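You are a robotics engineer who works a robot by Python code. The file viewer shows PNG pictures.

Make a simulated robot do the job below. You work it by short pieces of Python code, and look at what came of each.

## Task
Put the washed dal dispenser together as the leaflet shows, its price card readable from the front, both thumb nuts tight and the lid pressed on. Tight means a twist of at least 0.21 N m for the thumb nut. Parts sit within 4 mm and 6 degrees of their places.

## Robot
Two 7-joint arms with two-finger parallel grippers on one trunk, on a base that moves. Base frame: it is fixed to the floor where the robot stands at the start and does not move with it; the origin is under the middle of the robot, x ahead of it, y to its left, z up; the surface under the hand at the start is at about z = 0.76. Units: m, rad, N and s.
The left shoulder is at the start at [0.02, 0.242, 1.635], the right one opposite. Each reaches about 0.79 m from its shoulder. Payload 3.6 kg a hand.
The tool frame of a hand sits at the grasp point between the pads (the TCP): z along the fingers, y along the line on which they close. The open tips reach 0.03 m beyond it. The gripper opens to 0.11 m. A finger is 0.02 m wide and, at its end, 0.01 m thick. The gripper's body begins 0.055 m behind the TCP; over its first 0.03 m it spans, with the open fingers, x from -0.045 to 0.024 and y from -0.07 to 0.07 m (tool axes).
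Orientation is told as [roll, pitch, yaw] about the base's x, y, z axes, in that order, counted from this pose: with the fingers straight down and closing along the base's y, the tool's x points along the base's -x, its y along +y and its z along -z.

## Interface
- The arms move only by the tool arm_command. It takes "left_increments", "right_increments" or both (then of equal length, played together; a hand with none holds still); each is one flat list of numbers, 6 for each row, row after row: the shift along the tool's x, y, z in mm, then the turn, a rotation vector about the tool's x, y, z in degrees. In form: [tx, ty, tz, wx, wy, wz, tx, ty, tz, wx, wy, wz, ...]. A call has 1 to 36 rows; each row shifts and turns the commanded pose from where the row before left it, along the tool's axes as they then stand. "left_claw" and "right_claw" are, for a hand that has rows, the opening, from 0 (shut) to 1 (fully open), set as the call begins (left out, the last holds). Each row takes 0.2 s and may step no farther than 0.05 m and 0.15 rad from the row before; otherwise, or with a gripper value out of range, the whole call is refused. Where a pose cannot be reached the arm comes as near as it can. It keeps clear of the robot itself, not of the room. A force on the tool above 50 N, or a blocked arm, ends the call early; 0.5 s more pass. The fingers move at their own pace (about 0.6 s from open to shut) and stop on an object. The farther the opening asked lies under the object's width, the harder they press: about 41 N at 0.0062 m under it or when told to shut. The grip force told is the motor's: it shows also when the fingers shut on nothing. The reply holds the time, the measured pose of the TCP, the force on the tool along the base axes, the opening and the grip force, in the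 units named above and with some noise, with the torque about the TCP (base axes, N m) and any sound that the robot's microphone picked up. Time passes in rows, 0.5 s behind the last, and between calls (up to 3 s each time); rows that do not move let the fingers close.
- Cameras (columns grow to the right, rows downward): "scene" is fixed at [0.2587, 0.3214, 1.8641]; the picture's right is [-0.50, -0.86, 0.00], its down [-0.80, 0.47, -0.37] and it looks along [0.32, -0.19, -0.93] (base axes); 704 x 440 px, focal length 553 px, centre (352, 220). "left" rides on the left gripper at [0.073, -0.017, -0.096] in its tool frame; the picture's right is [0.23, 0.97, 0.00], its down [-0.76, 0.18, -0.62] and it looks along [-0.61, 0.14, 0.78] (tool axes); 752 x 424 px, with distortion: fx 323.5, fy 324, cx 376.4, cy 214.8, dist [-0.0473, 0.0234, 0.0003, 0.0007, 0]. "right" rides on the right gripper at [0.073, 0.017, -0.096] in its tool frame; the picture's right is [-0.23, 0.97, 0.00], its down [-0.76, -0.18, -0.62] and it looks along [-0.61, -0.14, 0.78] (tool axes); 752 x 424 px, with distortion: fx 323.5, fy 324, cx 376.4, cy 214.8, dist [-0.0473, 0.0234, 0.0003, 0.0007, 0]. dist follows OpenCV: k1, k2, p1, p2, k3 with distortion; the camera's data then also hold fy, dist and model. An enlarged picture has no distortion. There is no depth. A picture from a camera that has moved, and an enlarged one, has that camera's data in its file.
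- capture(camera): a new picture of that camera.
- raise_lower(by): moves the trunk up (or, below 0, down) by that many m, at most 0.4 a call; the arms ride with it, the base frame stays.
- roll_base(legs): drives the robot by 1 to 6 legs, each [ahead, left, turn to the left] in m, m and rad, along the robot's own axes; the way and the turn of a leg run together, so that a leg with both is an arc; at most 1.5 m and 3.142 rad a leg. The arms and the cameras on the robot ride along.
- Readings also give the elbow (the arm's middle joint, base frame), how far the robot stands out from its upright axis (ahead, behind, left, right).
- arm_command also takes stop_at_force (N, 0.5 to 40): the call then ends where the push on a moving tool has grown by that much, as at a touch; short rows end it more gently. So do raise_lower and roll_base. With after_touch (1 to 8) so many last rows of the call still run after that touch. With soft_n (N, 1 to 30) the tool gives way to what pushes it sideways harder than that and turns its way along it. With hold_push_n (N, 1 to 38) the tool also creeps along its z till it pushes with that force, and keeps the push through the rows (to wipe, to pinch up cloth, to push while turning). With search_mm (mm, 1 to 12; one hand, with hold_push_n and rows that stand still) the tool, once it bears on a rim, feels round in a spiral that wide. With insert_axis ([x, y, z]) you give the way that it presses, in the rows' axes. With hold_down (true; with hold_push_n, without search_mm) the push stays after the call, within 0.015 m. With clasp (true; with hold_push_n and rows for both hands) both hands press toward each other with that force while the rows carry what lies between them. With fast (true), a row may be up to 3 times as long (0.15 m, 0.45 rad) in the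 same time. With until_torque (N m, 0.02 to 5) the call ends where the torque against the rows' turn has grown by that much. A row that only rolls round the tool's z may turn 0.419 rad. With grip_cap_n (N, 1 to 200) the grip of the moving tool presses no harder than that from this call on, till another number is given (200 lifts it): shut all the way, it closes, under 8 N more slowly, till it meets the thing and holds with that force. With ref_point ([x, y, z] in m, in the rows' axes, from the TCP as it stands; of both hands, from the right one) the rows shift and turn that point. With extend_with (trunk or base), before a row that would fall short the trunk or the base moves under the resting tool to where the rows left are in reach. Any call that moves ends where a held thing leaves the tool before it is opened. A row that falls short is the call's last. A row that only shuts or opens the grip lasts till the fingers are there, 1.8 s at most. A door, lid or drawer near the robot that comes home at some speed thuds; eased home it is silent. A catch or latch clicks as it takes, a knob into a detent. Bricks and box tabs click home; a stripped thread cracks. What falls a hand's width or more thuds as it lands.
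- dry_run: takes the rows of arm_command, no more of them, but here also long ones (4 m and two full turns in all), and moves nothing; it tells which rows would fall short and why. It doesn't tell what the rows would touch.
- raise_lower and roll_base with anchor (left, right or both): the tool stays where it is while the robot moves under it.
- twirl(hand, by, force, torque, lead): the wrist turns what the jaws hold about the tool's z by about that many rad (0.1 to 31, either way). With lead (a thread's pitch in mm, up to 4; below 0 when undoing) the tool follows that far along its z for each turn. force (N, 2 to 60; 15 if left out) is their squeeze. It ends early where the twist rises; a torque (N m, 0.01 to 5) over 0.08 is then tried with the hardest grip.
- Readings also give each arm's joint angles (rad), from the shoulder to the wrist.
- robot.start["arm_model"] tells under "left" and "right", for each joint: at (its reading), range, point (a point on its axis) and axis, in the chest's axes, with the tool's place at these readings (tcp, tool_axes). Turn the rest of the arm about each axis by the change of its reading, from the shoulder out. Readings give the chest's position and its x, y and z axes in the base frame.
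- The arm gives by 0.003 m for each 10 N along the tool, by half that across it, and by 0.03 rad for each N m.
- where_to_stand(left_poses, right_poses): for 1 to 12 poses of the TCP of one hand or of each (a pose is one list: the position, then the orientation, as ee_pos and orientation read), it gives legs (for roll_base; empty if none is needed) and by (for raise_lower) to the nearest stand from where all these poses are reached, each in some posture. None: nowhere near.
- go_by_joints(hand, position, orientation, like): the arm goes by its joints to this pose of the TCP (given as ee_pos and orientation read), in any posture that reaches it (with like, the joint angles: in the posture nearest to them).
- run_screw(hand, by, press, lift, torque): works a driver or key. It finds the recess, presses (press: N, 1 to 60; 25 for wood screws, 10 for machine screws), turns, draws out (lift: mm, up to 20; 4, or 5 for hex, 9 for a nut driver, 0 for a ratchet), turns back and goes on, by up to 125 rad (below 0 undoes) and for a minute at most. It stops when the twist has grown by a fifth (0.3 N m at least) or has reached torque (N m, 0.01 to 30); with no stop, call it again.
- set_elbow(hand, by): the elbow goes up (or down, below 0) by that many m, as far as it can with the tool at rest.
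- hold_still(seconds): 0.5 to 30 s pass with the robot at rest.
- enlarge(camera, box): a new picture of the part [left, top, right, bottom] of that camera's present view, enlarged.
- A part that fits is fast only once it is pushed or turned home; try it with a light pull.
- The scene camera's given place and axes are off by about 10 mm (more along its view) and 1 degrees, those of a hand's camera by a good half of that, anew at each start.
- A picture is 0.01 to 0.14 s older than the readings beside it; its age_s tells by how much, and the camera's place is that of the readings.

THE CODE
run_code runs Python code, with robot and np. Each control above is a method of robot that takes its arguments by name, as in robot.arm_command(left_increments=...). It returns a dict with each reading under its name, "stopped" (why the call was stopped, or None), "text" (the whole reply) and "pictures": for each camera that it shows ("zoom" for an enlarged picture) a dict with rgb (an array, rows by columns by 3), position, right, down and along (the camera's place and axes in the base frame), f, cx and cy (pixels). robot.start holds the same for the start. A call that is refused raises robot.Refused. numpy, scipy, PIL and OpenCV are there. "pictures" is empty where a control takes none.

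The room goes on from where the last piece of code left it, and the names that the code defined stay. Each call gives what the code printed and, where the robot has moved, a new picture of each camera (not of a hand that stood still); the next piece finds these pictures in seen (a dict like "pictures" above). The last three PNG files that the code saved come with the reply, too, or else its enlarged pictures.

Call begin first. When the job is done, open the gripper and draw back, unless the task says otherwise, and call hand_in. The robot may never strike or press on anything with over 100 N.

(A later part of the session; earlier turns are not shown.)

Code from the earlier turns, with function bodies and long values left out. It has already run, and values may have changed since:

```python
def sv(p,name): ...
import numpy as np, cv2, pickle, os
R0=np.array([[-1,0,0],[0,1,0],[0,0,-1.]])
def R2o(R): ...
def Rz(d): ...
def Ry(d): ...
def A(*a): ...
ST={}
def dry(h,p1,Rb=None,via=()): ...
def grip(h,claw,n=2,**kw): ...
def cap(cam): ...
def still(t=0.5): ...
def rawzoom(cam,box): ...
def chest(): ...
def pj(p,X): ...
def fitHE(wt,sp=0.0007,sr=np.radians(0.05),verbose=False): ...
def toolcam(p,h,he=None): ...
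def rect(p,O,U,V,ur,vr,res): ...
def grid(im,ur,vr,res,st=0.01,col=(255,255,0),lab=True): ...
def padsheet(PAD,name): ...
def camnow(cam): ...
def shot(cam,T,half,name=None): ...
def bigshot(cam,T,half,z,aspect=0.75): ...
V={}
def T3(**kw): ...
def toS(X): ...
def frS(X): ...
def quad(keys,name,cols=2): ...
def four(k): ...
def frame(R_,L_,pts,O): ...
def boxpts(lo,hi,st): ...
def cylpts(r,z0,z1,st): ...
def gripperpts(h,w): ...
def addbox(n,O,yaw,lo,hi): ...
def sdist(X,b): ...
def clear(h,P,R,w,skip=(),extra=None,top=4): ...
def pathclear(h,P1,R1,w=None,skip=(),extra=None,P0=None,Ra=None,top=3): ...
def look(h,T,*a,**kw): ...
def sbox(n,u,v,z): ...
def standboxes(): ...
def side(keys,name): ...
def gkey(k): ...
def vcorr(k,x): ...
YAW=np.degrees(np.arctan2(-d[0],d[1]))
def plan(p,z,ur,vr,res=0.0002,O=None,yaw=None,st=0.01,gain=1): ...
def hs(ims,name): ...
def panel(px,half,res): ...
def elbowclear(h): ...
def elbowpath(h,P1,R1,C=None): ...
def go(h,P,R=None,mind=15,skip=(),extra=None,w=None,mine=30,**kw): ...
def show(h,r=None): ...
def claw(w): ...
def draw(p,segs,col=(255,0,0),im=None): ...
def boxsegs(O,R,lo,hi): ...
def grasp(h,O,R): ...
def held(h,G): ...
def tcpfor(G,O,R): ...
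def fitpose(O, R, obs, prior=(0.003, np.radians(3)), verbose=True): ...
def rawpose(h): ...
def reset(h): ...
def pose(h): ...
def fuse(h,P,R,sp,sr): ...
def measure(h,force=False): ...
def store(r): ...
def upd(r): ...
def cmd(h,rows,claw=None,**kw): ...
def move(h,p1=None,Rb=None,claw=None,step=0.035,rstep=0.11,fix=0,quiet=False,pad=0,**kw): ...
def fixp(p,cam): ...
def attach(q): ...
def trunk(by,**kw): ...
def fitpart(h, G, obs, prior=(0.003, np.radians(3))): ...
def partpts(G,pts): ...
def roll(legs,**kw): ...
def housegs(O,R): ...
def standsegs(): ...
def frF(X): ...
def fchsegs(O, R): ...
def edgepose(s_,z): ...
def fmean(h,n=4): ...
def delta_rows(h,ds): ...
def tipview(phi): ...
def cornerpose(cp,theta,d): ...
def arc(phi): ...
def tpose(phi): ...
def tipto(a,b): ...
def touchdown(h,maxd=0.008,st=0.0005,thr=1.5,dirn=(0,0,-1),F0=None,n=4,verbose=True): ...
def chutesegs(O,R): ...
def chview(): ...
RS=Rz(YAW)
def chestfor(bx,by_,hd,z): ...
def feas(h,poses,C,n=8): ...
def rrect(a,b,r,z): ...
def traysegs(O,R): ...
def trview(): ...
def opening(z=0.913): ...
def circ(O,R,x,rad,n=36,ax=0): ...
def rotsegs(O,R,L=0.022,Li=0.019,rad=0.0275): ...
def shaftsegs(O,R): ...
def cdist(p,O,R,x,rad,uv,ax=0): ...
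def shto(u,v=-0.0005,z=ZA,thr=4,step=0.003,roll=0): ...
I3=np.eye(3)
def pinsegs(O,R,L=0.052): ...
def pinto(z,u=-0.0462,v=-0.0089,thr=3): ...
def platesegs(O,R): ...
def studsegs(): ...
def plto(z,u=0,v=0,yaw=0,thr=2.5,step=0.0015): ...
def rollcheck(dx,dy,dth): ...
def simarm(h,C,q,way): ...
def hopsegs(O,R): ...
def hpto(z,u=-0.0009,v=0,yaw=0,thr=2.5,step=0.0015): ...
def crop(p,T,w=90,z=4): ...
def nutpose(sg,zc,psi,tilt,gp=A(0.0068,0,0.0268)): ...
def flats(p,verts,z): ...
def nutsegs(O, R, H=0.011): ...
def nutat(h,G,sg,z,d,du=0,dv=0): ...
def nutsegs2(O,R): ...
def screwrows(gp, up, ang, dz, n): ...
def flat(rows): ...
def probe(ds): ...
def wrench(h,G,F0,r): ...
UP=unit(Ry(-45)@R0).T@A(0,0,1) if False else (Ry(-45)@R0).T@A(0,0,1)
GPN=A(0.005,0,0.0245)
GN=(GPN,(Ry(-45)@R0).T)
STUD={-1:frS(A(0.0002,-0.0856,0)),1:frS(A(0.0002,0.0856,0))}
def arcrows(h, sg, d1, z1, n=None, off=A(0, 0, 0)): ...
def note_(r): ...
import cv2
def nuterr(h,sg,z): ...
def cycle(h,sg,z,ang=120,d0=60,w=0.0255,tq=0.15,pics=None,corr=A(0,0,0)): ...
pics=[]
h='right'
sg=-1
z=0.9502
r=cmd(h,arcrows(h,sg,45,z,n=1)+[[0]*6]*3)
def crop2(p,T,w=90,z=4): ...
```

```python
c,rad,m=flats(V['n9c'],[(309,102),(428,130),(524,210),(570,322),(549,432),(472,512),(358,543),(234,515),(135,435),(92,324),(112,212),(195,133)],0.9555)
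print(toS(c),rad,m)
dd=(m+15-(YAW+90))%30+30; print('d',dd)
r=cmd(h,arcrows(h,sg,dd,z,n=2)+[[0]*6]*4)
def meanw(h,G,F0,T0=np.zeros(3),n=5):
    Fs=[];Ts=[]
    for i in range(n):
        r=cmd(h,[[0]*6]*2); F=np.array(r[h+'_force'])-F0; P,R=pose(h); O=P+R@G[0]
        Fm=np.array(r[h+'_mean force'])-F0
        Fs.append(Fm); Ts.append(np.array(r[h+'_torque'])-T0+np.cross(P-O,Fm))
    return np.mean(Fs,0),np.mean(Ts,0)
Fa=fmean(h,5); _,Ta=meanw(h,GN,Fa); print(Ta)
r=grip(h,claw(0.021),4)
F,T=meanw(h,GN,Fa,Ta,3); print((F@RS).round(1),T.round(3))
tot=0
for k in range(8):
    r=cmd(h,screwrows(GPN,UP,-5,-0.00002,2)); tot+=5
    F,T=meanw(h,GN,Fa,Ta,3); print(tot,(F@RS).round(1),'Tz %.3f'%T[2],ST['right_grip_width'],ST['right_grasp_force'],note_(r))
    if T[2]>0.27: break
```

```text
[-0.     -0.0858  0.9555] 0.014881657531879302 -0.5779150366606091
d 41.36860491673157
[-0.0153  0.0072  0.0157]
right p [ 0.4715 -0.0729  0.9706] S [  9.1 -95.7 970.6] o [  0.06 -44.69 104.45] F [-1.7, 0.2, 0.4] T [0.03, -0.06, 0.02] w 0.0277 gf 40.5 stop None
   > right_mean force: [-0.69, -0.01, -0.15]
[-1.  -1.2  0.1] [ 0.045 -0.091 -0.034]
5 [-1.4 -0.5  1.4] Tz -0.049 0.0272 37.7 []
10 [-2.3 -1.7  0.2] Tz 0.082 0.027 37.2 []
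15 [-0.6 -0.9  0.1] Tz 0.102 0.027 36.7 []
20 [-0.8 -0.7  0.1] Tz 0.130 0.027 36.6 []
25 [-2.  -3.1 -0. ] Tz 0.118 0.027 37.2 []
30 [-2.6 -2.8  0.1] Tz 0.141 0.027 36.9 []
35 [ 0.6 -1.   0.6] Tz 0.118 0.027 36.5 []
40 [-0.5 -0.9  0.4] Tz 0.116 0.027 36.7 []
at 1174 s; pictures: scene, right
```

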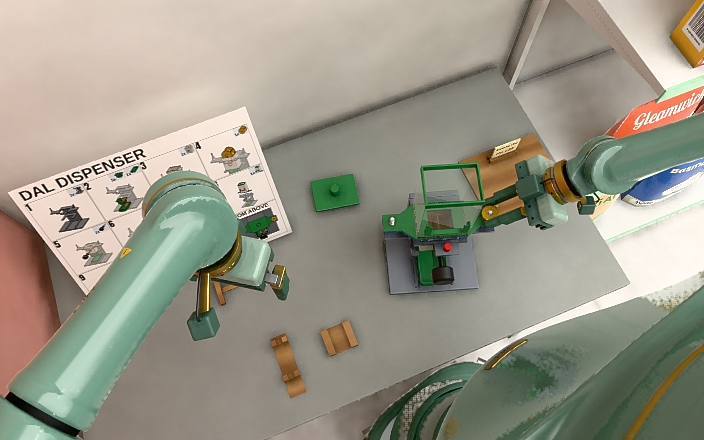

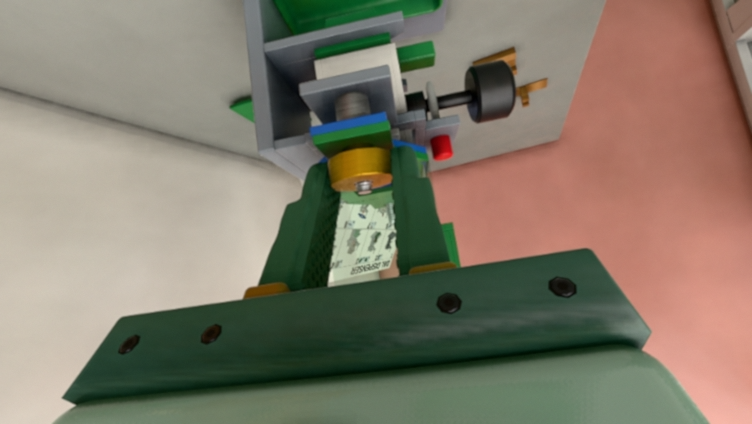

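```python
pics=[fixp(rawzoom('right',[300,125,440,204]),'right')]
def dnow(h,sg): return (np.degrees(R2o(pose(h)[1])[2])-(YAW-sg*90)+180)%360-180
def tighten(h,sg,Fa,Ta,target=0.28,stepdeg=15,dmin=-60):
    while dnow(h,sg)-stepdeg>dmin-2:
        r=cmd(h,screwrows(GPN,UP,-stepdeg,-0.00125*stepdeg/360,3))
        F,T=meanw(h,GN,Fa,Ta,3); print('d %.0f'%dnow(h,sg),(F@RS).round(1),'Tz %.3f'%T[2],ST[h+'_grip_width'],ST[h+'_grasp_force'],r['stopped'],note_(r))
        if T[2]>target or np.linalg.norm(F)>9 or r['stopped']: break
    return T[2]
tighten(h,sg,Fa,Ta)
pics.append(fixp(rawzoom('right',[300,125,440,204]),'right'))
hs([p['rgb'] for p in pics],'a.png')
```

```text
d -13 [-1.4  0.4  1.3] Tz 0.157 0.027 36.9 None []
d -28 [ 1.1 -0.3  1.4] Tz 0.219 0.027 37.0 None []
d -43 [-2.4 -0.4  0.1] Tz 0.501 0.0277 39.8 None []
at 1182 s; pictures: scene, right, a.png
```

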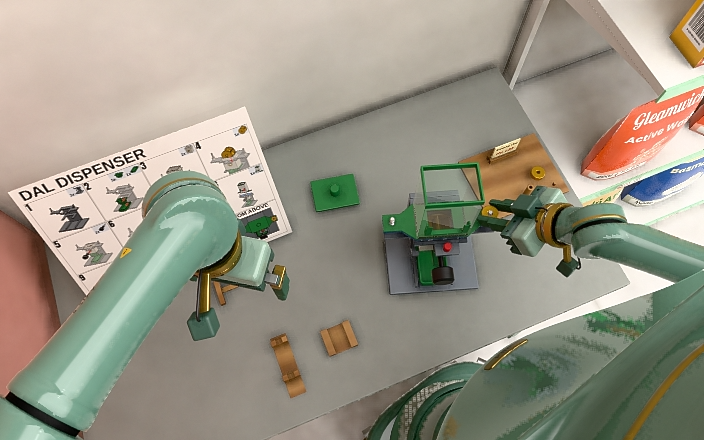

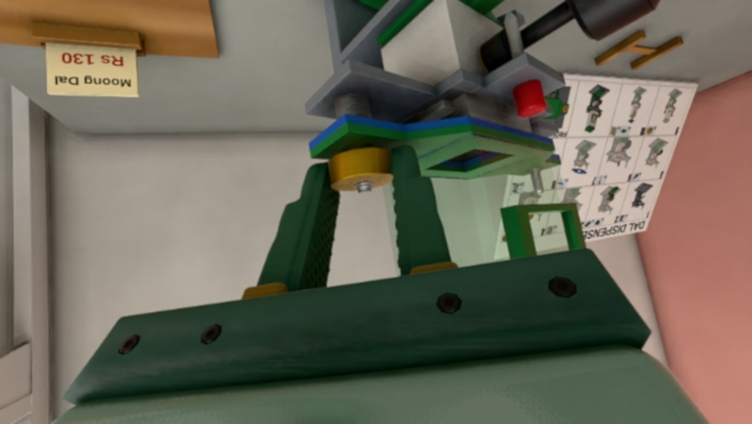

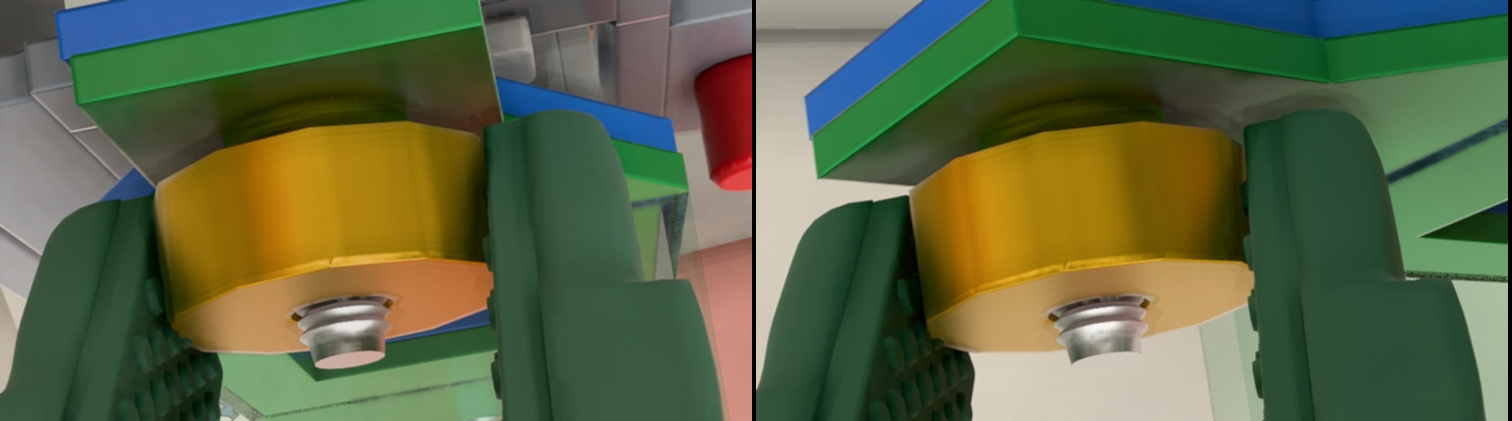

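```python
F,T=meanw(h,GN,Fa,Ta,3); print(F.round(1),T.round(3))
print([k for k in ST.keys()][22:])
r=cmd(h,[[0]*6]*4,claw(0.04)); reset(h); print(r['text'][-300:])
r=cmd(h,arcrows(h,sg,-20,0.953)+[[0]*6]*2)
P,R=pose(h)
r=move(h,P-R[:,2]*0.04,R,step=0.01)
sbox('s_nutR',(-15,15),(-101,-70),(938,960))
V['n10']=shot(h,STUD[sg]+A(0,0,0.948),0.03,'a.png')
```

```text
[-2.9  0.8  0.1] [0.002 0.027 0.484]
['chest axes', 'arm_model', "right joints allow a turn about the tool's z of", "left joints allow a turn about the tool's z of", 'left_mean force', 'right_mean force', 'right hand out of reach, approached as far as the arm can', 'the left forearm leant on something, up to 36 N', 'stops so far', 'the left forearm leant on something, up to 11 N', 'stopped in row 8 (left hand)', 'stopped in leg 1', 'left hand out of reach, approached as far as the arm can', 'stopped in row 6 (right hand)', 'stopped in row 11 (left hand)', 'stopped in row 2 (right hand)', 'stopped in row 3 (right hand)', 'stopped in row 16 (right hand)']
's z of: [1.571, -5.585]
trunk travel left (down, up): [-0.573, 0.19]
robot x, y, heading: [0.1197, 0.1211, 0.082]
stands out: [0.47, 0.309, 0.515, 0.429]
chest position: [0.121, 0.1204, 1.4601]
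chest axes: [[0.9968, 0.0797, -0.0108], [-0.0797, 0.9968, 0.0], [0.0107, 0.0009, 0.9999]]
stops so far: 3
right p [ 0.4373 -0.0876  1.0018] S [ -14.8 -124.3 1001.8] o [  0.17 -45.03  42.91] F [0.3, -0.3, -0.4] T [-0.01, -0.02, -0.01] w 0.0395 gf 0.1 stop None
at 1187 s; pictures: scene, right, a.png
```

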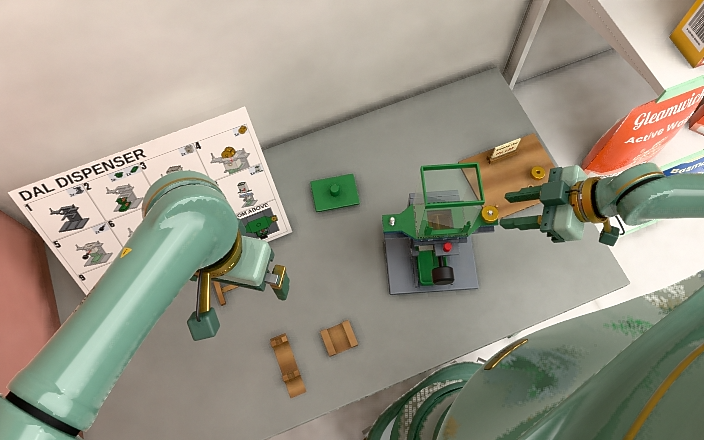

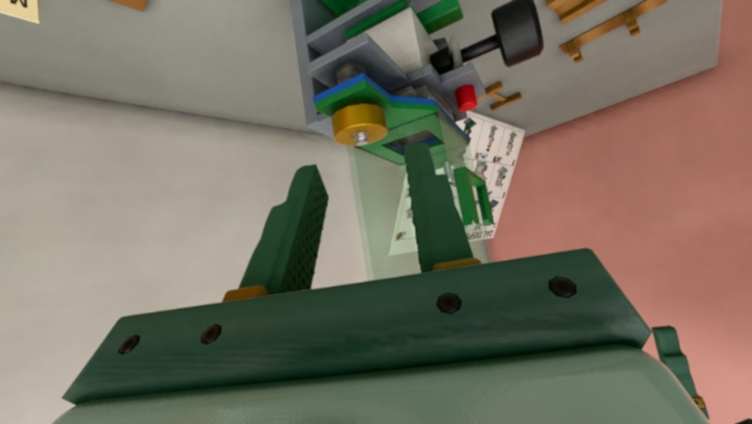

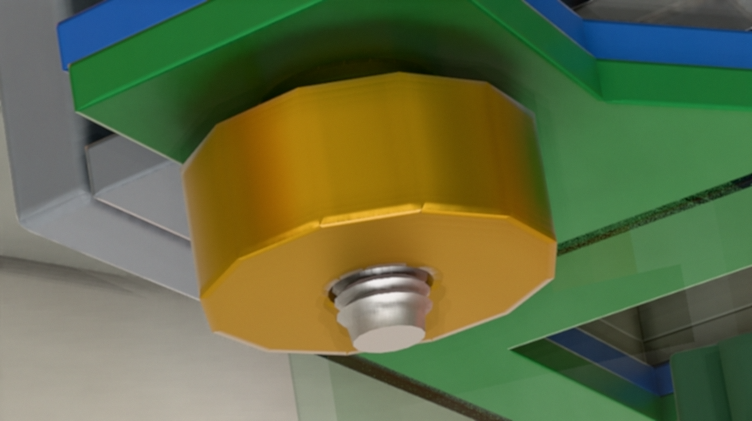

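```python
Rq=Rz(-10.5)@R0
r=go('right',A(0.47,-0.19,1.03),Rz(10)@Ry(-20)@R0); print(ST['right_elbow'],elbowclear('right'))
r=trunk(-0.08)
Pq=A(0.5324,-0.2776,0.87)
print(elbowpath('right',Pq,Rq),dry('right',Pq,Rq),pathclear('right',Pq,Rq))
r=go('right',A(0.51,-0.24,0.92),Rq); print(ST['right_elbow'],elbowclear('right'))
r=go('right',A(0.5324,-0.2776,0.835),Rq,mind=5,fix=1); print(ST['right_elbow'],elbowclear('right')); still(0.5)
NUTR=A(0.5322,-0.2776,0.7836)
V['m1']=shot('right',NUTR,0.04)
hs([V['m1']['rgb'],draw(V['m1'],nutsegs2(NUTR+A(0,0,-0.0055),Rz(-10.5)))],'a.png')
```

```text
right p [ 0.4696 -0.1909  1.03  ] S [  60.9 -201.8 1030. ] o [ -0.29 -20.11  10.03] F [0.7, -0.5, -0.6] T [-0.01, -0.02, -0.04] w 0.0395 gf 0.0 stop None
[0.1755, -0.3665, 1.2683] (106, 'shelf')
trunk [0.1276, 0.1219, 1.381] L [0.5098, 0.364, 1.108] [0.3401, 0.5958, 1.3392] (116, 'lshelf') R [0.47, -0.1906, 0.9496] [0.1955, -0.3807, 1.2098] (101, 'shelf') None
((30, 'shelf', 1.0), array([ 0.2685, -0.325 ,  1.1693])) every row is in reach [(33.4, 'fing', 'post', 1.0), (53.2, 'body', 'shelf', 1.0), (56.7, 'fing', 'card', 1.0)]
right p [ 0.5093 -0.2404  0.9205] S [ 118.7 -227.9  920.5] o [  0.23   0.4  -10.6 ] F [0.7, 0.3, -0.6] T [-0.01, -0.01, -0.01] w 0.0395 gf 0.0 stop None
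   elbow [0.251, -0.3466, 1.1869] predicted [ 0.2517 -0.3469  1.185 ] (44, 'shelf')
[0.251, -0.3466, 1.1869] (44, 'shelf')
right p [ 0.5326 -0.2777  0.8347] S [ 156.3 -250.5  834.7] o [  0.17   0.06 -10.49] F [0.8, -0.2, -0.2] T [-0.03, -0.01, -0.02] w 0.0395 gf 0.0 stop None
   elbow [0.2745, -0.3058, 1.1564] predicted [ 0.2743 -0.3067  1.153 ] (38, 'shelf')
[0.2745, -0.3058, 1.1564] (38, 'shelf')
at 1195 s; pictures: scene, right, left, a.png
```

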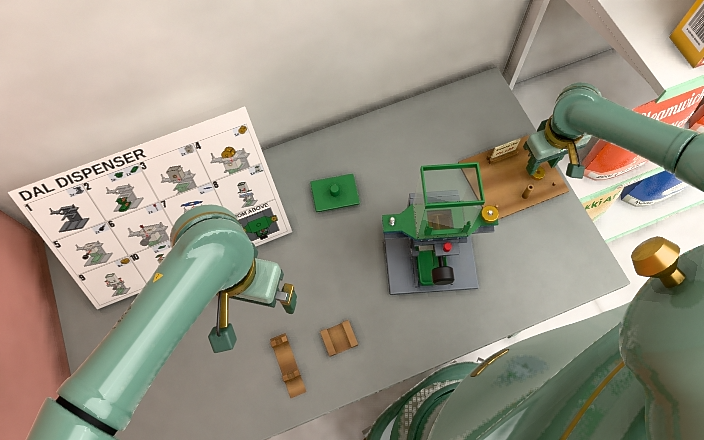

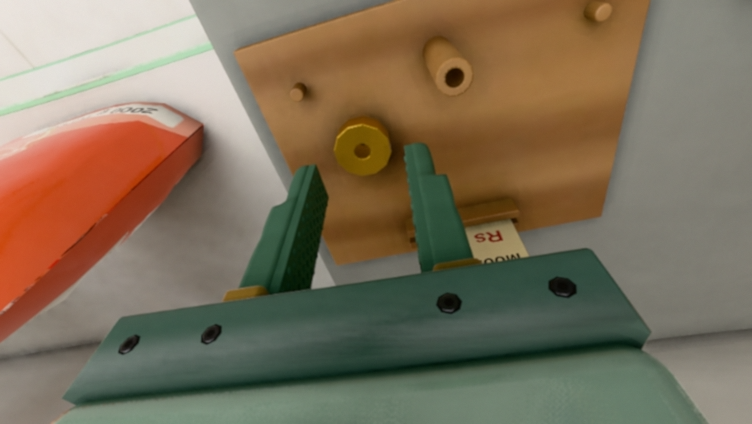

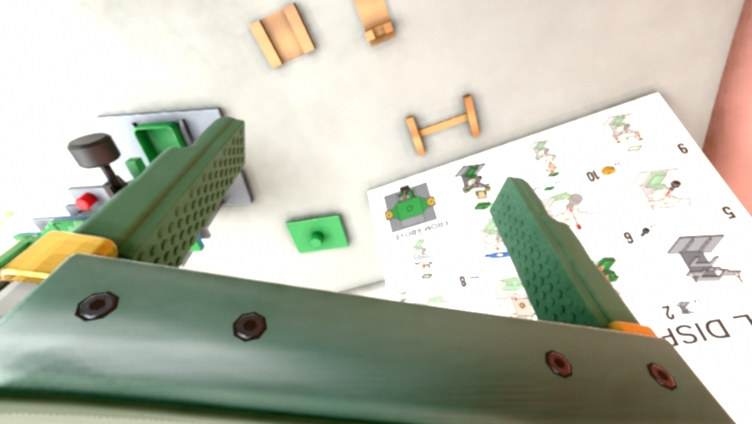

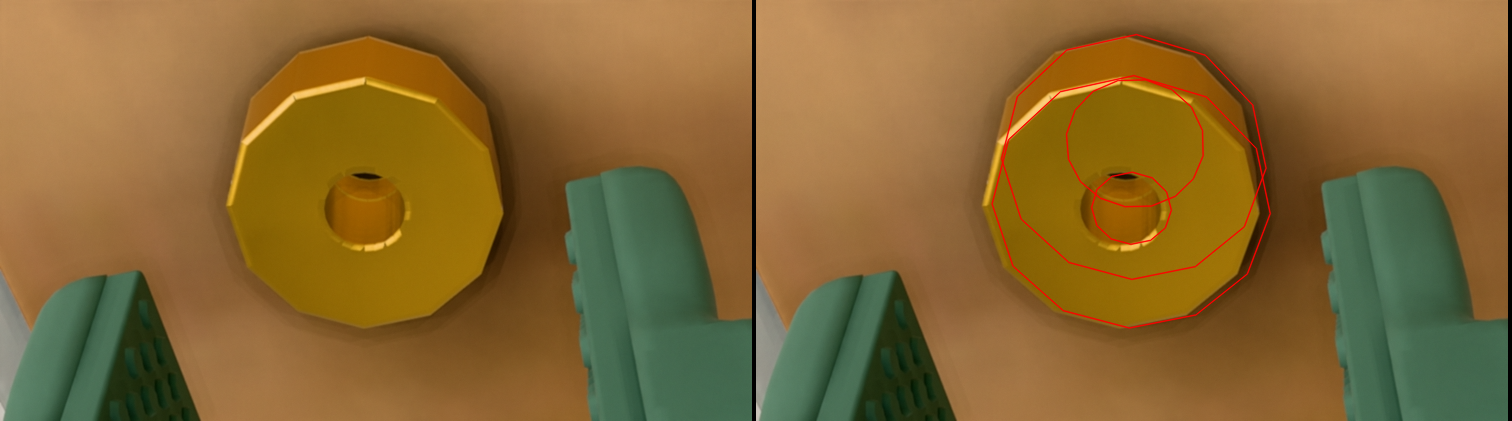

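```python
NUTR=A(0.532,-0.2787,0.7836)
r=move('right',A(NUTR[0],NUTR[1],0.801),Rq,step=0.005,stop_at_force=3)
F0r=fmean('right',3)
r=grip('right',claw(0.0235),5)
P,R=pose('right'); Gm=grasp('right',A(P[0],P[1],0.7781),Rz(-10.5))
assert r['right_grasp_force']>15
r=move('right',P+A(0,0,0.055),R,step=0.008)
print(elbowclear('right'))
V['m2']=shot('right',held('right',Gm)[0],0.03,'a.png')
exm=partpts(Gm,boxpts(A(-0.012,-0.012,-0.0105),A(0.012,0.012,0.0055),0.008))
way=[(A(0.44,-0.21,0.865),Rz(10)@R0),(A(0.365,-0.09,0.865),Rz(49.5)@R0),(A(0.355,0.05,0.865),Rz(49.5)@R0),(A(0.375,0.17,0.865),Rz(49.5)@R0),(A(0.375,0.17,0.795),Rz(49.5)@R0)]
print(dry('right',*way[-1],via=way[:-1])); print(simarm('right',chest(),ST['right_joint angles'],way))
Pp,Rp_=pose('right')
for P1,R1 in way: print(pathclear('right',P1,R1,extra=exm,P0=Pp,Ra=Rp_)); Pp,Rp_=P1,R1
```

```text
right p [ 0.5319 -0.2789  0.8008] S [ 156.2 -251.9  800.8] o [  0.17   0.06 -10.49] F [1.9, -0.4, 0.4] T [0.01, 0.0, 0.0] w 0.0395 gf 0.1 stop None
right p [ 0.5319 -0.2789  0.8008] S [ 156.2 -251.9  800.8] o [  0.06   0.17 -10.49] F [-0.7, -0.1, 0.1] T [0.01, -0.01, 0.04] w 0.0279 gf 25.3 stop None
   > right_mean force: [0.03, -0.04, 0.28]
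right p [ 0.532  -0.2788  0.8559] S [ 156.3 -251.8  855.9] o [  0.06   0.17 -10.49] F [-0.4, 0.1, 0.0] T [0.0, 0.01, 0.03] w 0.0279 gf 24.5 stop None
(33, 'shelf')
every row is in reach
[((33, 'shelf'), [0.215, -0.349, 1.173], np.float64(0.0)), ((74, 's_hopper'), [0.207, -0.317, 1.14], np.float64(0.0)), ((49, 's_hopper'), [0.22, -0.205, 1.082], np.float64(0.0)), ((68, 's_hopper'), [0.251, -0.091, 1.078], np.float64(0.0)), ((78, 's_knob'), [0.261, -0.078, 1.082], np.float64(0.0))]
[(15.1, 'held', 'post', 0.4), (16.4, 'fing', 'post', 0.2), (50.5, 'held', 'peg2', 0.1)]
[(31.5, 'body', 's_flange', 0.92), (31.5, 'body', 's_plate2', 0.92), (32.0, 'body', 's_ears', 0.92)]
[(13.3, 'body', 's_knob', 1.0), (22.3, 'fing', 's_knob', 1.0), (22.9, 'body', 's_ears', 0.33)]
[(12.0, 'body', 's_knob', 0.09), (21.4, 'fing', 's_knob', 0.09), (30.1, 'body', 's_neck', 0.09)]
[(1.8, 'held', 'table', 1.0), (5.0, 'fing', 'table', 1.0), (42.5, 'body', 's_knob', 0.17)]
at 1201 s; pictures: scene, right, a.png
```

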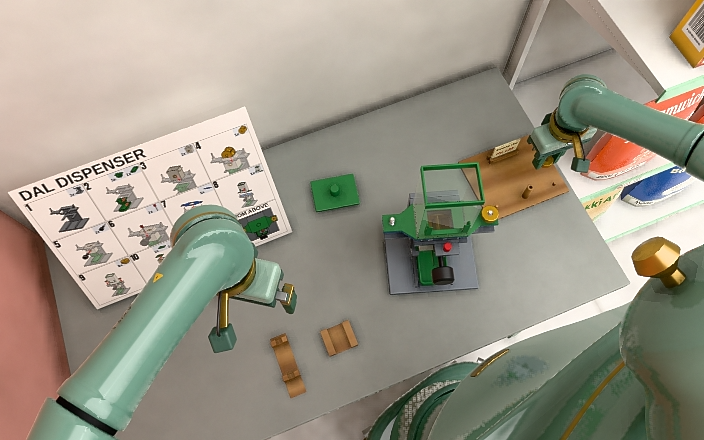

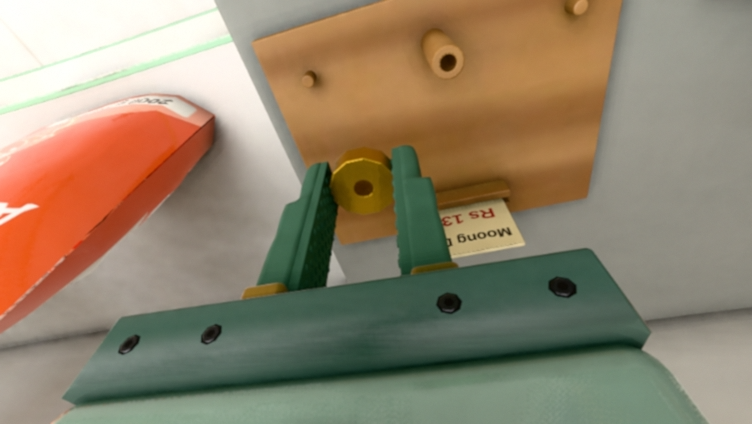

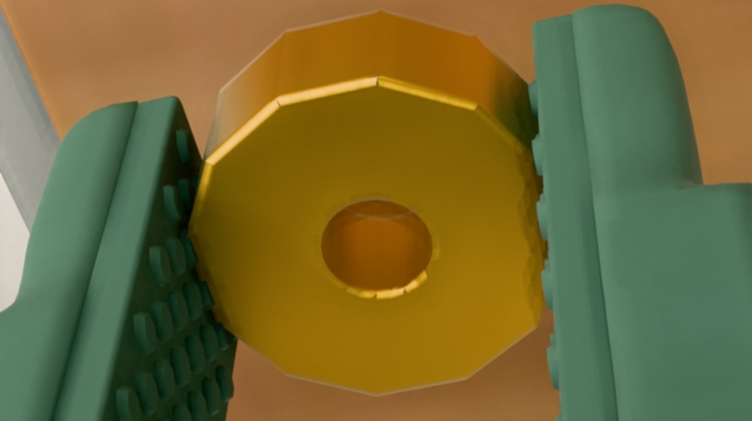

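```python
Rw=Rz(49.5)@R0
way=[(A(0.44,-0.21,0.885),Rz(10)@R0),(A(0.355,-0.09,0.895),Rw),(A(0.342,0.055,0.895),Rw),(A(0.375,0.175,0.885),Rw),(A(0.375,0.175,0.80),Rw)]
print(dry('right',*way[-1],via=way[:-1]))
for P1,R1 in way:
    r=go('right',P1,R1,extra=exm,mind=5,mine=28,step=0.022,rstep=0.08)
F0r=fmean('right',4)
d,F=touchdown('right',maxd=0.010,st=0.0008,thr=1.2,F0=F0r,n=3)
print(held('right',Gm)[0])
```

```text
every row is in reach
right p [ 0.4396 -0.2097  0.8849] S [  42.6 -232.1  884.9] o [-0.34 -0.17 10.14] F [0.0, 0.3, -1.0] T [0.0, 0.02, 0.03] w 0.0279 gf 24.7 stop None
right p [ 0.355  -0.0903  0.8939] S [ -86.9 -164.   893.9] o [ 0.06  0.06 49.22] F [-0.1, 0.0, -1.5] T [-0.03, 0.0, -0.02] w 0.0279 gf 24.4 stop None
right p [0.3426 0.0551 0.8953] S [-163.8  -40.   895.3] o [ 0.    0.06 49.68] F [-0.2, 0.2, -0.5] T [-0.03, 0.01, 0.02] w 0.0279 gf 24.0 stop None
right p [0.3747 0.1748 0.8854] S [-189.4   81.2  885.4] o [ 0.   -0.06 49.68] F [-0.1, -0.6, -0.1] T [0.0, 0.02, 0.01] w 0.0279 gf 24.7 stop None
right p [0.3747 0.175  0.7998] S [-189.6   81.4  799.8] o [ 0.   -0.06 49.68] F [-0.4, 0.3, -0.9] T [0.02, -0.02, 0.0] w 0.0279 gf 24.8 stop None
0.8:[ 0.5  0.1 -0.1] 1.6:[-0.1 -0.1 -0.2] 2.4:[ 0.  -0.2  0. ] 3.2:[0.1 0.1 0. ] 4.0:[ 0.2  0.1 -0. ] 4.8:[-0.3  0.  -0.1] 5.6:[ 0.2  0.2 -0.3] 6.4:[ 0.  -0.   0.1] 7.2:[-0.1 -0.5  1.4]
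right p [0.3745 0.1751 0.7918] S [-189.8   81.4  791.8] o [ 0.    0.06 49.68] F [-0.9, -0.4, 0.0] T [-0.04, -0.01, 0.0] w 0.0279 gf 24.3 stop None
[0.3745 0.1751 0.7692]
at 1218 s; pictures: scene, right
```

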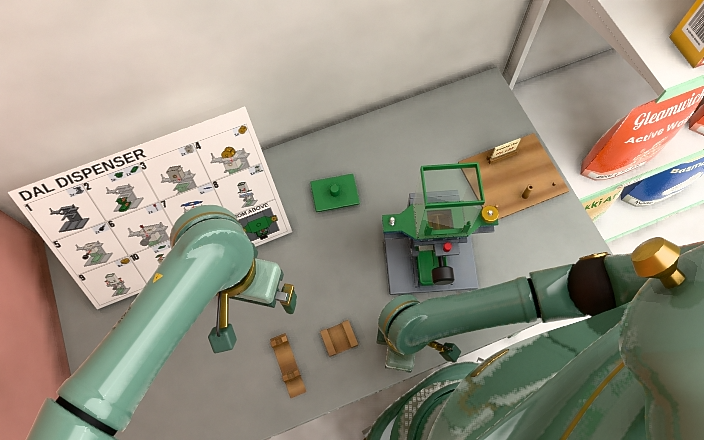

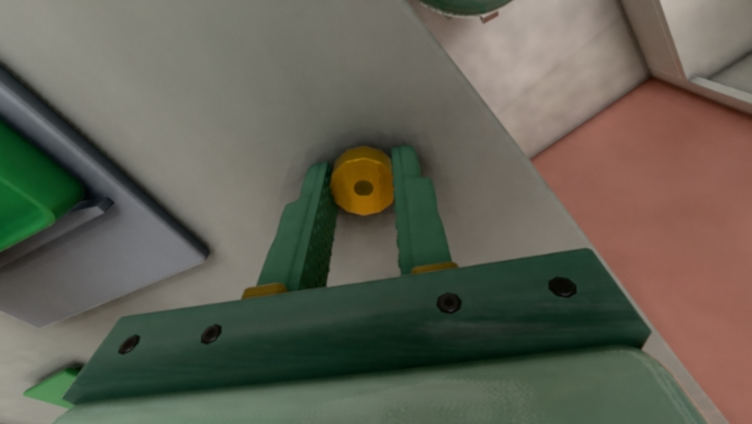

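```python
r=grip('right',claw(0.04),3)
P,R=pose('right')
r=move('right',P+A(0,0,0.04),R,step=0.01)
NUT2=A(0.3745,0.1751,0.7753)
V['m3']=shot('right',NUT2,0.04)
for P1,R1 in [way[3],way[2],way[1],(A(0.40,-0.20,0.96),Rz(20)@Ry(-10)@R0)]:
    r=go('right',P1,R1,mind=5,mine=28)
print(ST['right_elbow'])
Rm=Rz(-100.5)@Ry(-45)@R0; Pm=NUT2+A(0,0,-0.0055)-Rm@GPN
for bx,by_,hd in [(0.115,0.08,-12),(0.11,0.04,-15),(0.115,0.06,-22)]:
    for z in (1.38,1.44):
        C=chestfor(bx,by_,hd,z)
        print(bx,by_,hd,z,feas('left',[nutpose(1,0.95,YAW-90+d,45) for d in (-60,-30,0,30,60)],C),feas('left',[(Pm,Rm),(A(0.715,0.115,0.81),Rz(-20)@Ry(-0)@R0),(frS(A(0,0,1.13)),Rz(YAW)@R0)],C))
sv({'rgb':draw(V['m3'],nutsegs2(NUT2+A(0,0,-0.0055),Rz(49.5)))},'a.png')
```

```text
right p [0.3743 0.1751 0.7917] S [-190.    81.3  791.7] o [ 0.    0.06 49.68] F [0.1, 0.0, 1.3] T [-0.02, 0.01, -0.01] w 0.04 gf 0.0 stop None
   > right_mean force: [0.06, 0.06, 0.41]
right p [0.3746 0.1754 0.8317] S [-189.8   81.7  831.7] o [ 0.   -0.06 49.68] F [0.5, 0.4, 0.1] T [-0.01, -0.02, 0.0] w 0.04 gf 0.1 stop None
right p [0.3749 0.175  0.8852] S [-189.4   81.5  885.2] o [ 0.06 -0.06 49.68] F [0.1, -0.2, -0.8] T [-0.01, -0.02, 0.03] w 0.04 gf 0.0 stop None
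right p [0.3411 0.0544 0.8948] S [-164.8  -41.3  894.8] o [ 0.11 -0.17 49.1 ] F [0.3, -0.2, -0.4] T [-0.02, 0.02, -0.01] w 0.04 gf 0.2 stop None
right p [ 0.3553 -0.0886  0.8954] S [ -87.4 -162.4  895.4] o [ 0.11  0.   49.22] F [-0.3, 0.0, -0.2] T [0.0, 0.01, -0.01] w 0.04 gf 0.0 stop None
right p [ 0.3991 -0.1996  0.9603] S [   1.9 -241.5  960.3] o [-0.06 -9.97 20.  ] F [-0.3, 0.3, 0.9] T [-0.02, -0.01, 0.01] w 0.04 gf 0.0 stop None
[0.1926, -0.4088, 1.2683]
0.115 0.08 -12 1.38 [None, np.float64(0.78), np.float64(1.01), np.float64(0.82), np.float64(0.59)] [np.float64(1.03), None, np.float64(0.68)]
0.115 0.08 -12 1.44 [None, np.float64(0.41), np.float64(0.88), np.float64(1.04), np.float64(0.81)] [np.float64(0.95), None, np.float64(0.66)]
0.11 0.04 -15 1.38 [np.float64(0.66), np.float64(0.96), np.float64(1.09), np.float64(0.77), np.float64(0.54)] [np.float64(1.13), None, np.float64(0.61)]
0.11 0.04 -15 1.44 [None, np.float64(0.66), np.float64(1.08), np.float64(0.99), np.float64(0.76)] [np.float64(0.95), None, np.float64(0.69)]
0.115 0.06 -22 1.38 [np.float64(0.79), np.float64(1.11), np.float64(0.95), np.float64(0.66), np.float64(0.45)] [np.float64(1.05), None, np.float64(0.53)]
0.115 0.06 -22 1.44 [np.float64(0.47), np.float64(0.92), np.float64(1.15), np.float64(0.88), np.float64(0.67)] [np.float64(1.05), None, np.float64(0.61)]
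at 1225 s; pictures: scene, right, a.png
```

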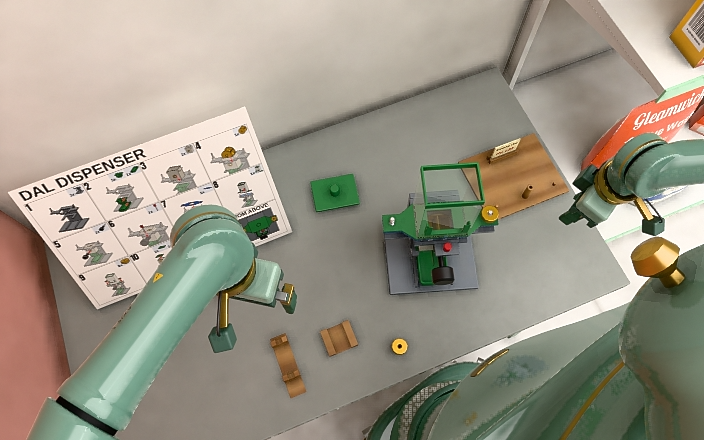

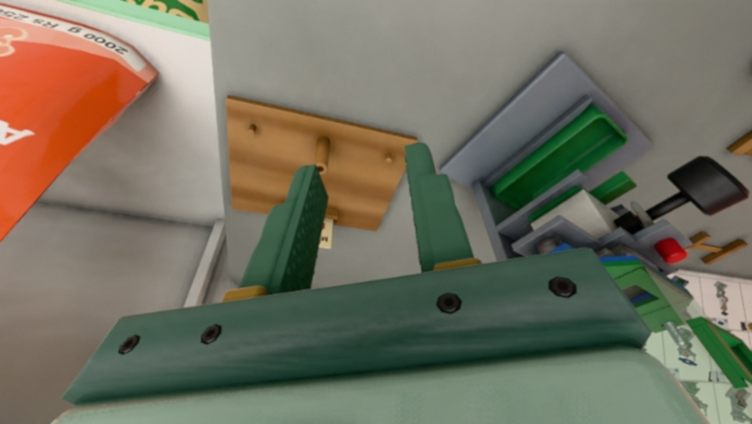

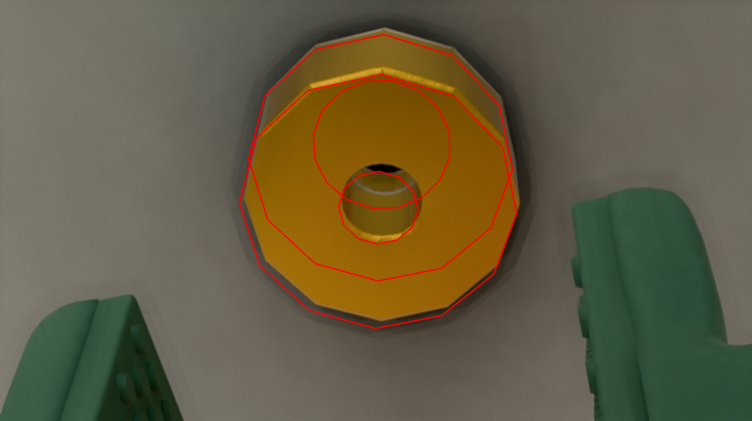

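```python
r=go('left',A(0.42,0.42,1.10),Rz(-50)@R0); print(ST['left_elbow'],elbowclear('left'))
rollcheck(0,0,-24.7); rollcheck(-0.008,-0.071,-24.7)
dl=Rz(-20).T@A(-0.008,-0.071,0); print(dl)
```

```text
left p [0.4195 0.4199 1.0997] S [-260.6  320.  1099.7] o [  0.    -0.17 -50.02] F [0.4, 0.1, 1.1] T [-0.02, -0.05, -0.02] w 0.11 gf 0.0 stop None
[0.2507, 0.653, 1.3436] (112, 'lshelf')
left arm (114, 'lshelf', np.float64(0.0)) hand (999,) tcp [0.517 0.267 1.1  ] elbow [0.459 0.548 1.342]
right arm (109, 'shelf', np.float64(0.0)) hand (999,) tcp [ 0.239 -0.287  0.961] elbow [-0.036 -0.391  1.267]
left arm (114, 'lshelf', np.float64(0.0)) hand (106.8, 'fing', 's_hopper') tcp [0.509 0.196 1.1  ] elbow [0.451 0.477 1.342]
right arm (109, 'shelf', np.float64(0.0)) hand (999,) tcp [ 0.231 -0.358  0.961] elbow [-0.044 -0.462  1.267]
[ 0.0168 -0.0695  0.    ]
at 1227 s; pictures: scene, left
```

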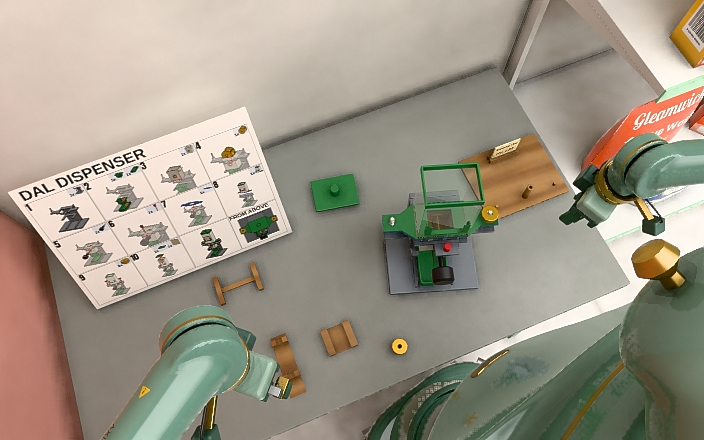

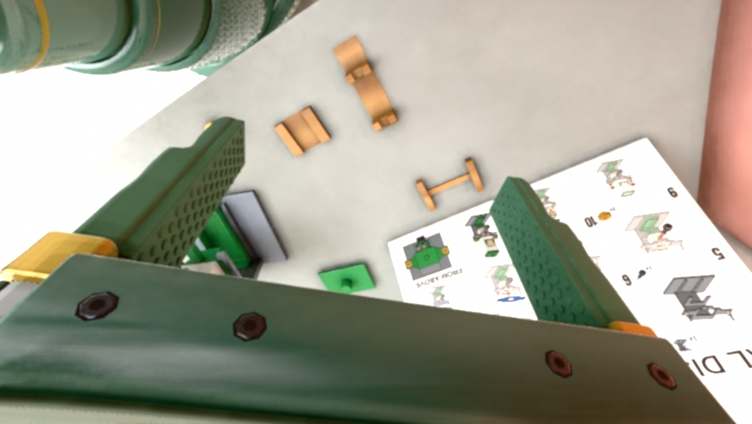

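```python
rollcheck(-0.008,-0.045,0)
d1=Rz(4.7).T@A(-0.008,-0.045,0); d2=Rz(-20).T@A(0,-0.026,0)
r=roll([[d1[0],d1[1],0],[0,0,np.radians(-24.7)],[d2[0],d2[1],0]])
print(elbowclear('left'),elbowclear('right'))
```

```text
left arm (114, 'lshelf', np.float64(0.0)) hand (999,) tcp [0.411 0.375 1.1  ] elbow [0.241 0.606 1.342]
right arm (86, 'shelf', np.float64(1.0)) hand (91.6, 'wrist', 'shelf') tcp [ 0.391 -0.244  0.961] elbow [ 0.184 -0.454  1.267]
base [0.1069, 0.0512, -0.351] stands out [0.388, 0.317, 0.578, 0.612] chest [0.1198, 0.0427, 1.3793] L [0.5061, 0.1936, 1.0996] [0.4486, 0.4757, 1.3437] (190, 's_hopper') R [0.2314, -0.3606, 0.9595] [-0.044, -0.4646, 1.2676] (183, 'shelf') None
(190, 's_hopper') (183, 'shelf')
at 1230 s; pictures: scene, right, left
```

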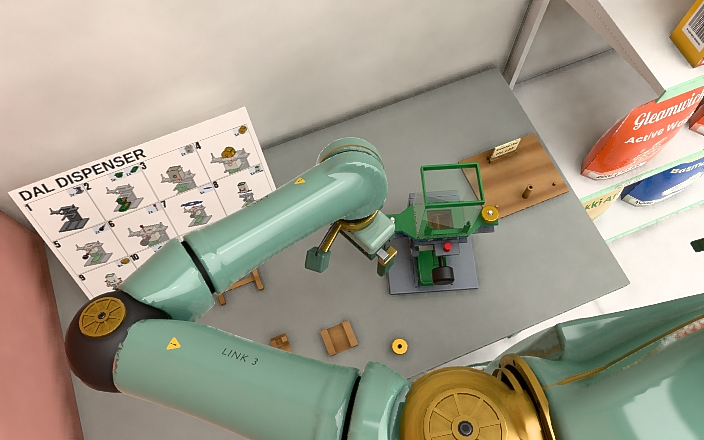

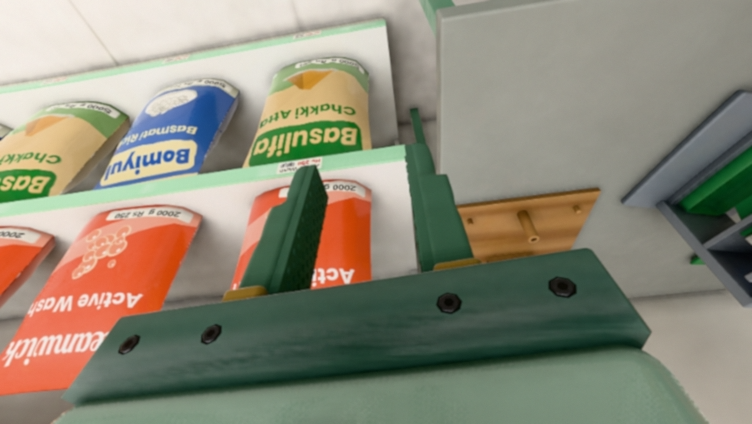

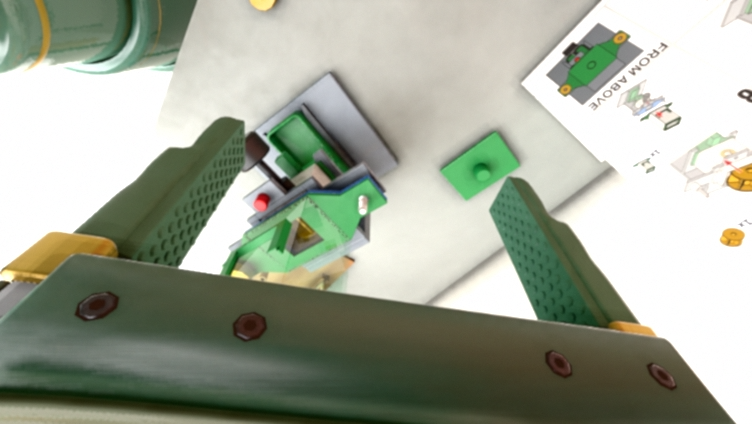

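```python
h='left'; sg=1
P1,R1=nutpose(1,0.99,YAW-90,45,gp=GPN)
r=go('left',A(0.55,0.19,1.05),Rz(-100)@Ry(-30)@R0,claw=claw(0.038)); print(ST['left_elbow'])
r=go('left',P1,R1,mind=10); print(ST['left_elbow'])
ims=[]
for d_ in (0,60,0,-60,0):
    rows=arcrows(h,sg,d_,0.966)
    t=robot.dry_run(left_increments=flat(rows))['text']
    if 'every row' not in t: print(t); break
    r=cmd(h,rows+[[0]*6]*3); assert not r['stopped']
    print(d_,(nuterr(h,sg,0.966)@RS*1000).round(1),ST['left_elbow'],elbowclear(h),np.round(ST['left_joint angles'],2),clear(h,*pose(h),0.038)[:2])
    p=shot(h,STUD[1]+A(0,0,0.955),0.025); V['ls%d'%len(ims)]=p
    ims.append(draw(p,circ(STUD[1]+A(0,0,0.960),I3,0,0.003,16,ax=2)+circ(STUD[1]+A(0,0,0.9388),I3,0,0.0047,16,ax=2))[:,176:576])
hs(ims[1:],'a.png')
```

```text
left p [0.551  0.1913 1.0491] S [ -39.8  175.8 1049.1] o [   0.34  -30.25 -100.27] F [0.1, 0.1, 0.4] T [-0.01, -0.02, -0.03] w 0.038 gf 0.0 stop None
[0.4137, 0.5056, 1.3205]
left p [0.5514 0.1052 1.0106] S [  -0.4   99.2 1010.6] o [  -0.17  -44.98 -116.71] F [0.5, 0.2, 0.5] T [-0.04, 0.02, -0.02] w 0.038 gf 0.1 stop None
[0.4534, 0.4376, 1.2599]
0 [ 0.4  0.  -0.1] [0.4518, 0.4294, 1.2506] (127, 'leaflet2') [ 0.91  0.93 -1.43  1.54  2.33 -1.05 -1.23] [(10.8, 'fing', 's_stud1'), (20.7, 'fing', 's_flange')]
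60 [ 0.3 -0.4 -1.1] [0.386, 0.4812, 1.2193] (105, 's_hopper') [ 0.45  1.04 -1.15  2.06  0.53 -0.69  0.82] [(7.3, 'fing', 's_hopper'), (7.7, 'fing', 's_stud1')]
0 [ 0.3 -0.3  0. ] [0.4599, 0.4284, 1.2639] (127, 'leaflet2') [ 1.01  0.94 -1.57  1.54  2.39 -0.98 -1.3 ] [(10.9, 'fing', 's_stud1'), (20.6, 'fing', 's_flange')]
-60 [ 0.4  0.5 -0.2] [0.5043, 0.2748, 1.2532] (102, 's_hopper') [ 1.15  0.45 -1.64  0.91  2.67 -2.03 -1.66] [(6.4, 'fing', 's_hopper'), (8.2, 'fing', 's_stud1')]
0 [-0.6 -0.3  0.1] [0.4592, 0.4299, 1.2599] (126, 'leaflet2') [ 0.98  0.94 -1.52  1.54  2.37 -1.02 -1.26] [(10.2, 'fing', 's_stud1'), (20.5, 'fing', 's_flange')]
at 1243 s; pictures: scene, left, a.png
```

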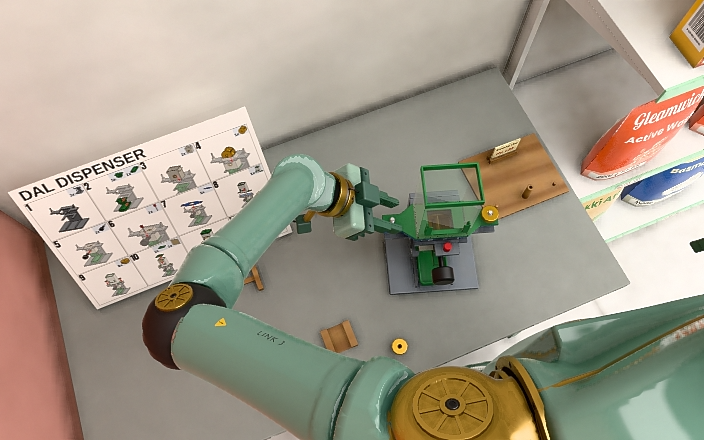

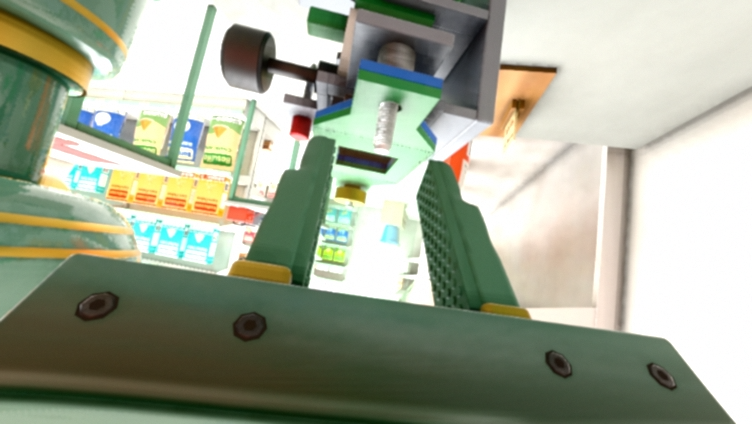

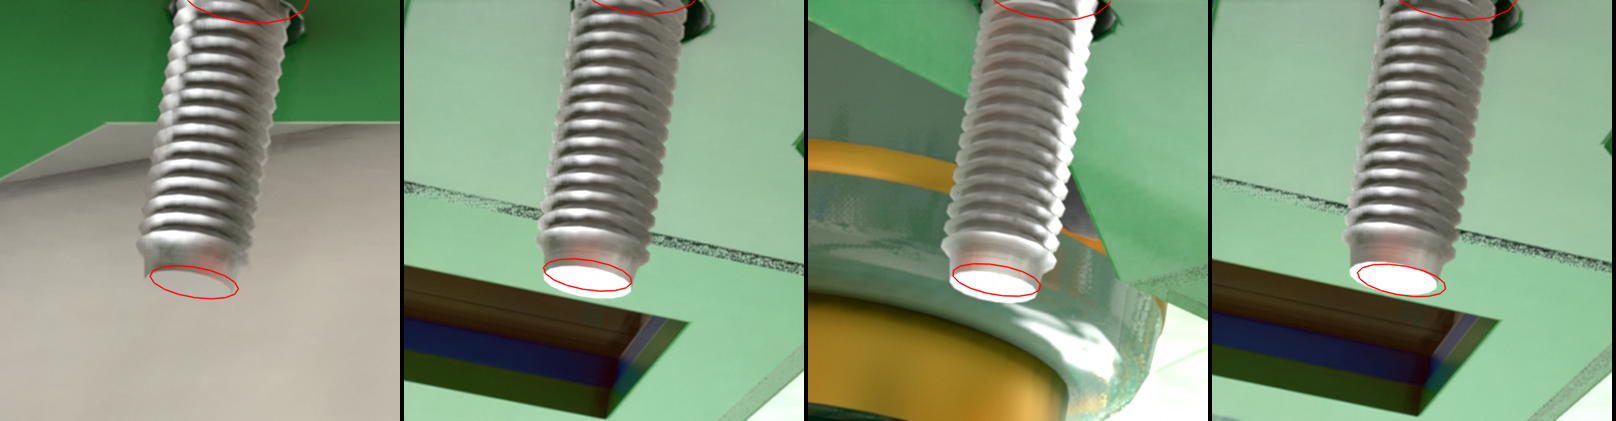

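```python
P,R=pose('left')
r=move('left',P-R[:,2]*0.05,R)
Rm=Rz(-100.5)@Ry(-45)@R0; NC2=A(0.3742,0.1745,0.7703); Pm=NC2-Rm@GPN+A(0,0,-0.0008)
addbox('nut2',A(NC2[0],NC2[1],0),0,A(-0.011,-0.011,0.76),A(0.011,0.011,0.776))
print(clear('left',Pm,Rm,0.04,top=6))
r=go('left',A(0.42,0.22,0.98),Rm); print(ST['left_elbow'],elbowclear('left'))
r=go('left',Pm+A(0,0,0.03),Rm,mind=8,fix=1,claw=claw(0.042)); print(ST['left_elbow'],elbowclear('left')); still(0.5)
V['m4']=shot('left',NC2,0.035); V['m5']=shot('scene',NC2,0.03)
hs([draw(V[k],nutsegs2(NC2,Rz(49.5))) for k in ('m4','m5')],'a.png')
```

```text
left p [0.5688 0.1364 1.0225] S [   1.   135.  1022.5] o [  -0.23  -45.03 -116.83] F [-0.1, -0.9, 0.5] T [-0.03, -0.02, -0.01] w 0.038 gf 0.0 stop None
[(2.1, 'fing', 'table'), (7.2, 'fing', 'nut2'), (24.0, 'cam', 'table'), (27.6, 'cam', 'scradle'), (28.6, 'cam', 'rcradle'), (37.0, 'body', 'rcradle')]
left p [0.4201 0.2204 0.9786] S [-169.6  142.4  978.6] o [   0.11  -44.58 -100.55] F [-0.7, -0.4, 0.1] T [0.01, 0.0, 0.02] w 0.038 gf 0.1 stop None
[0.3616, 0.5414, 1.318] (215, 'sidewall')
left p [0.3765 0.1884 0.8204] S [-194.1   94.2  820.4] o [  -0.11  -45.09 -100.44] F [-0.1, 0.8, 0.0] T [0.01, 0.02, -0.04] w 0.0421 gf 0.0 stop None
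[0.3483, 0.4816, 1.1895] (122, 'scradle')
at 1248 s; pictures: scene, left, a.png
```

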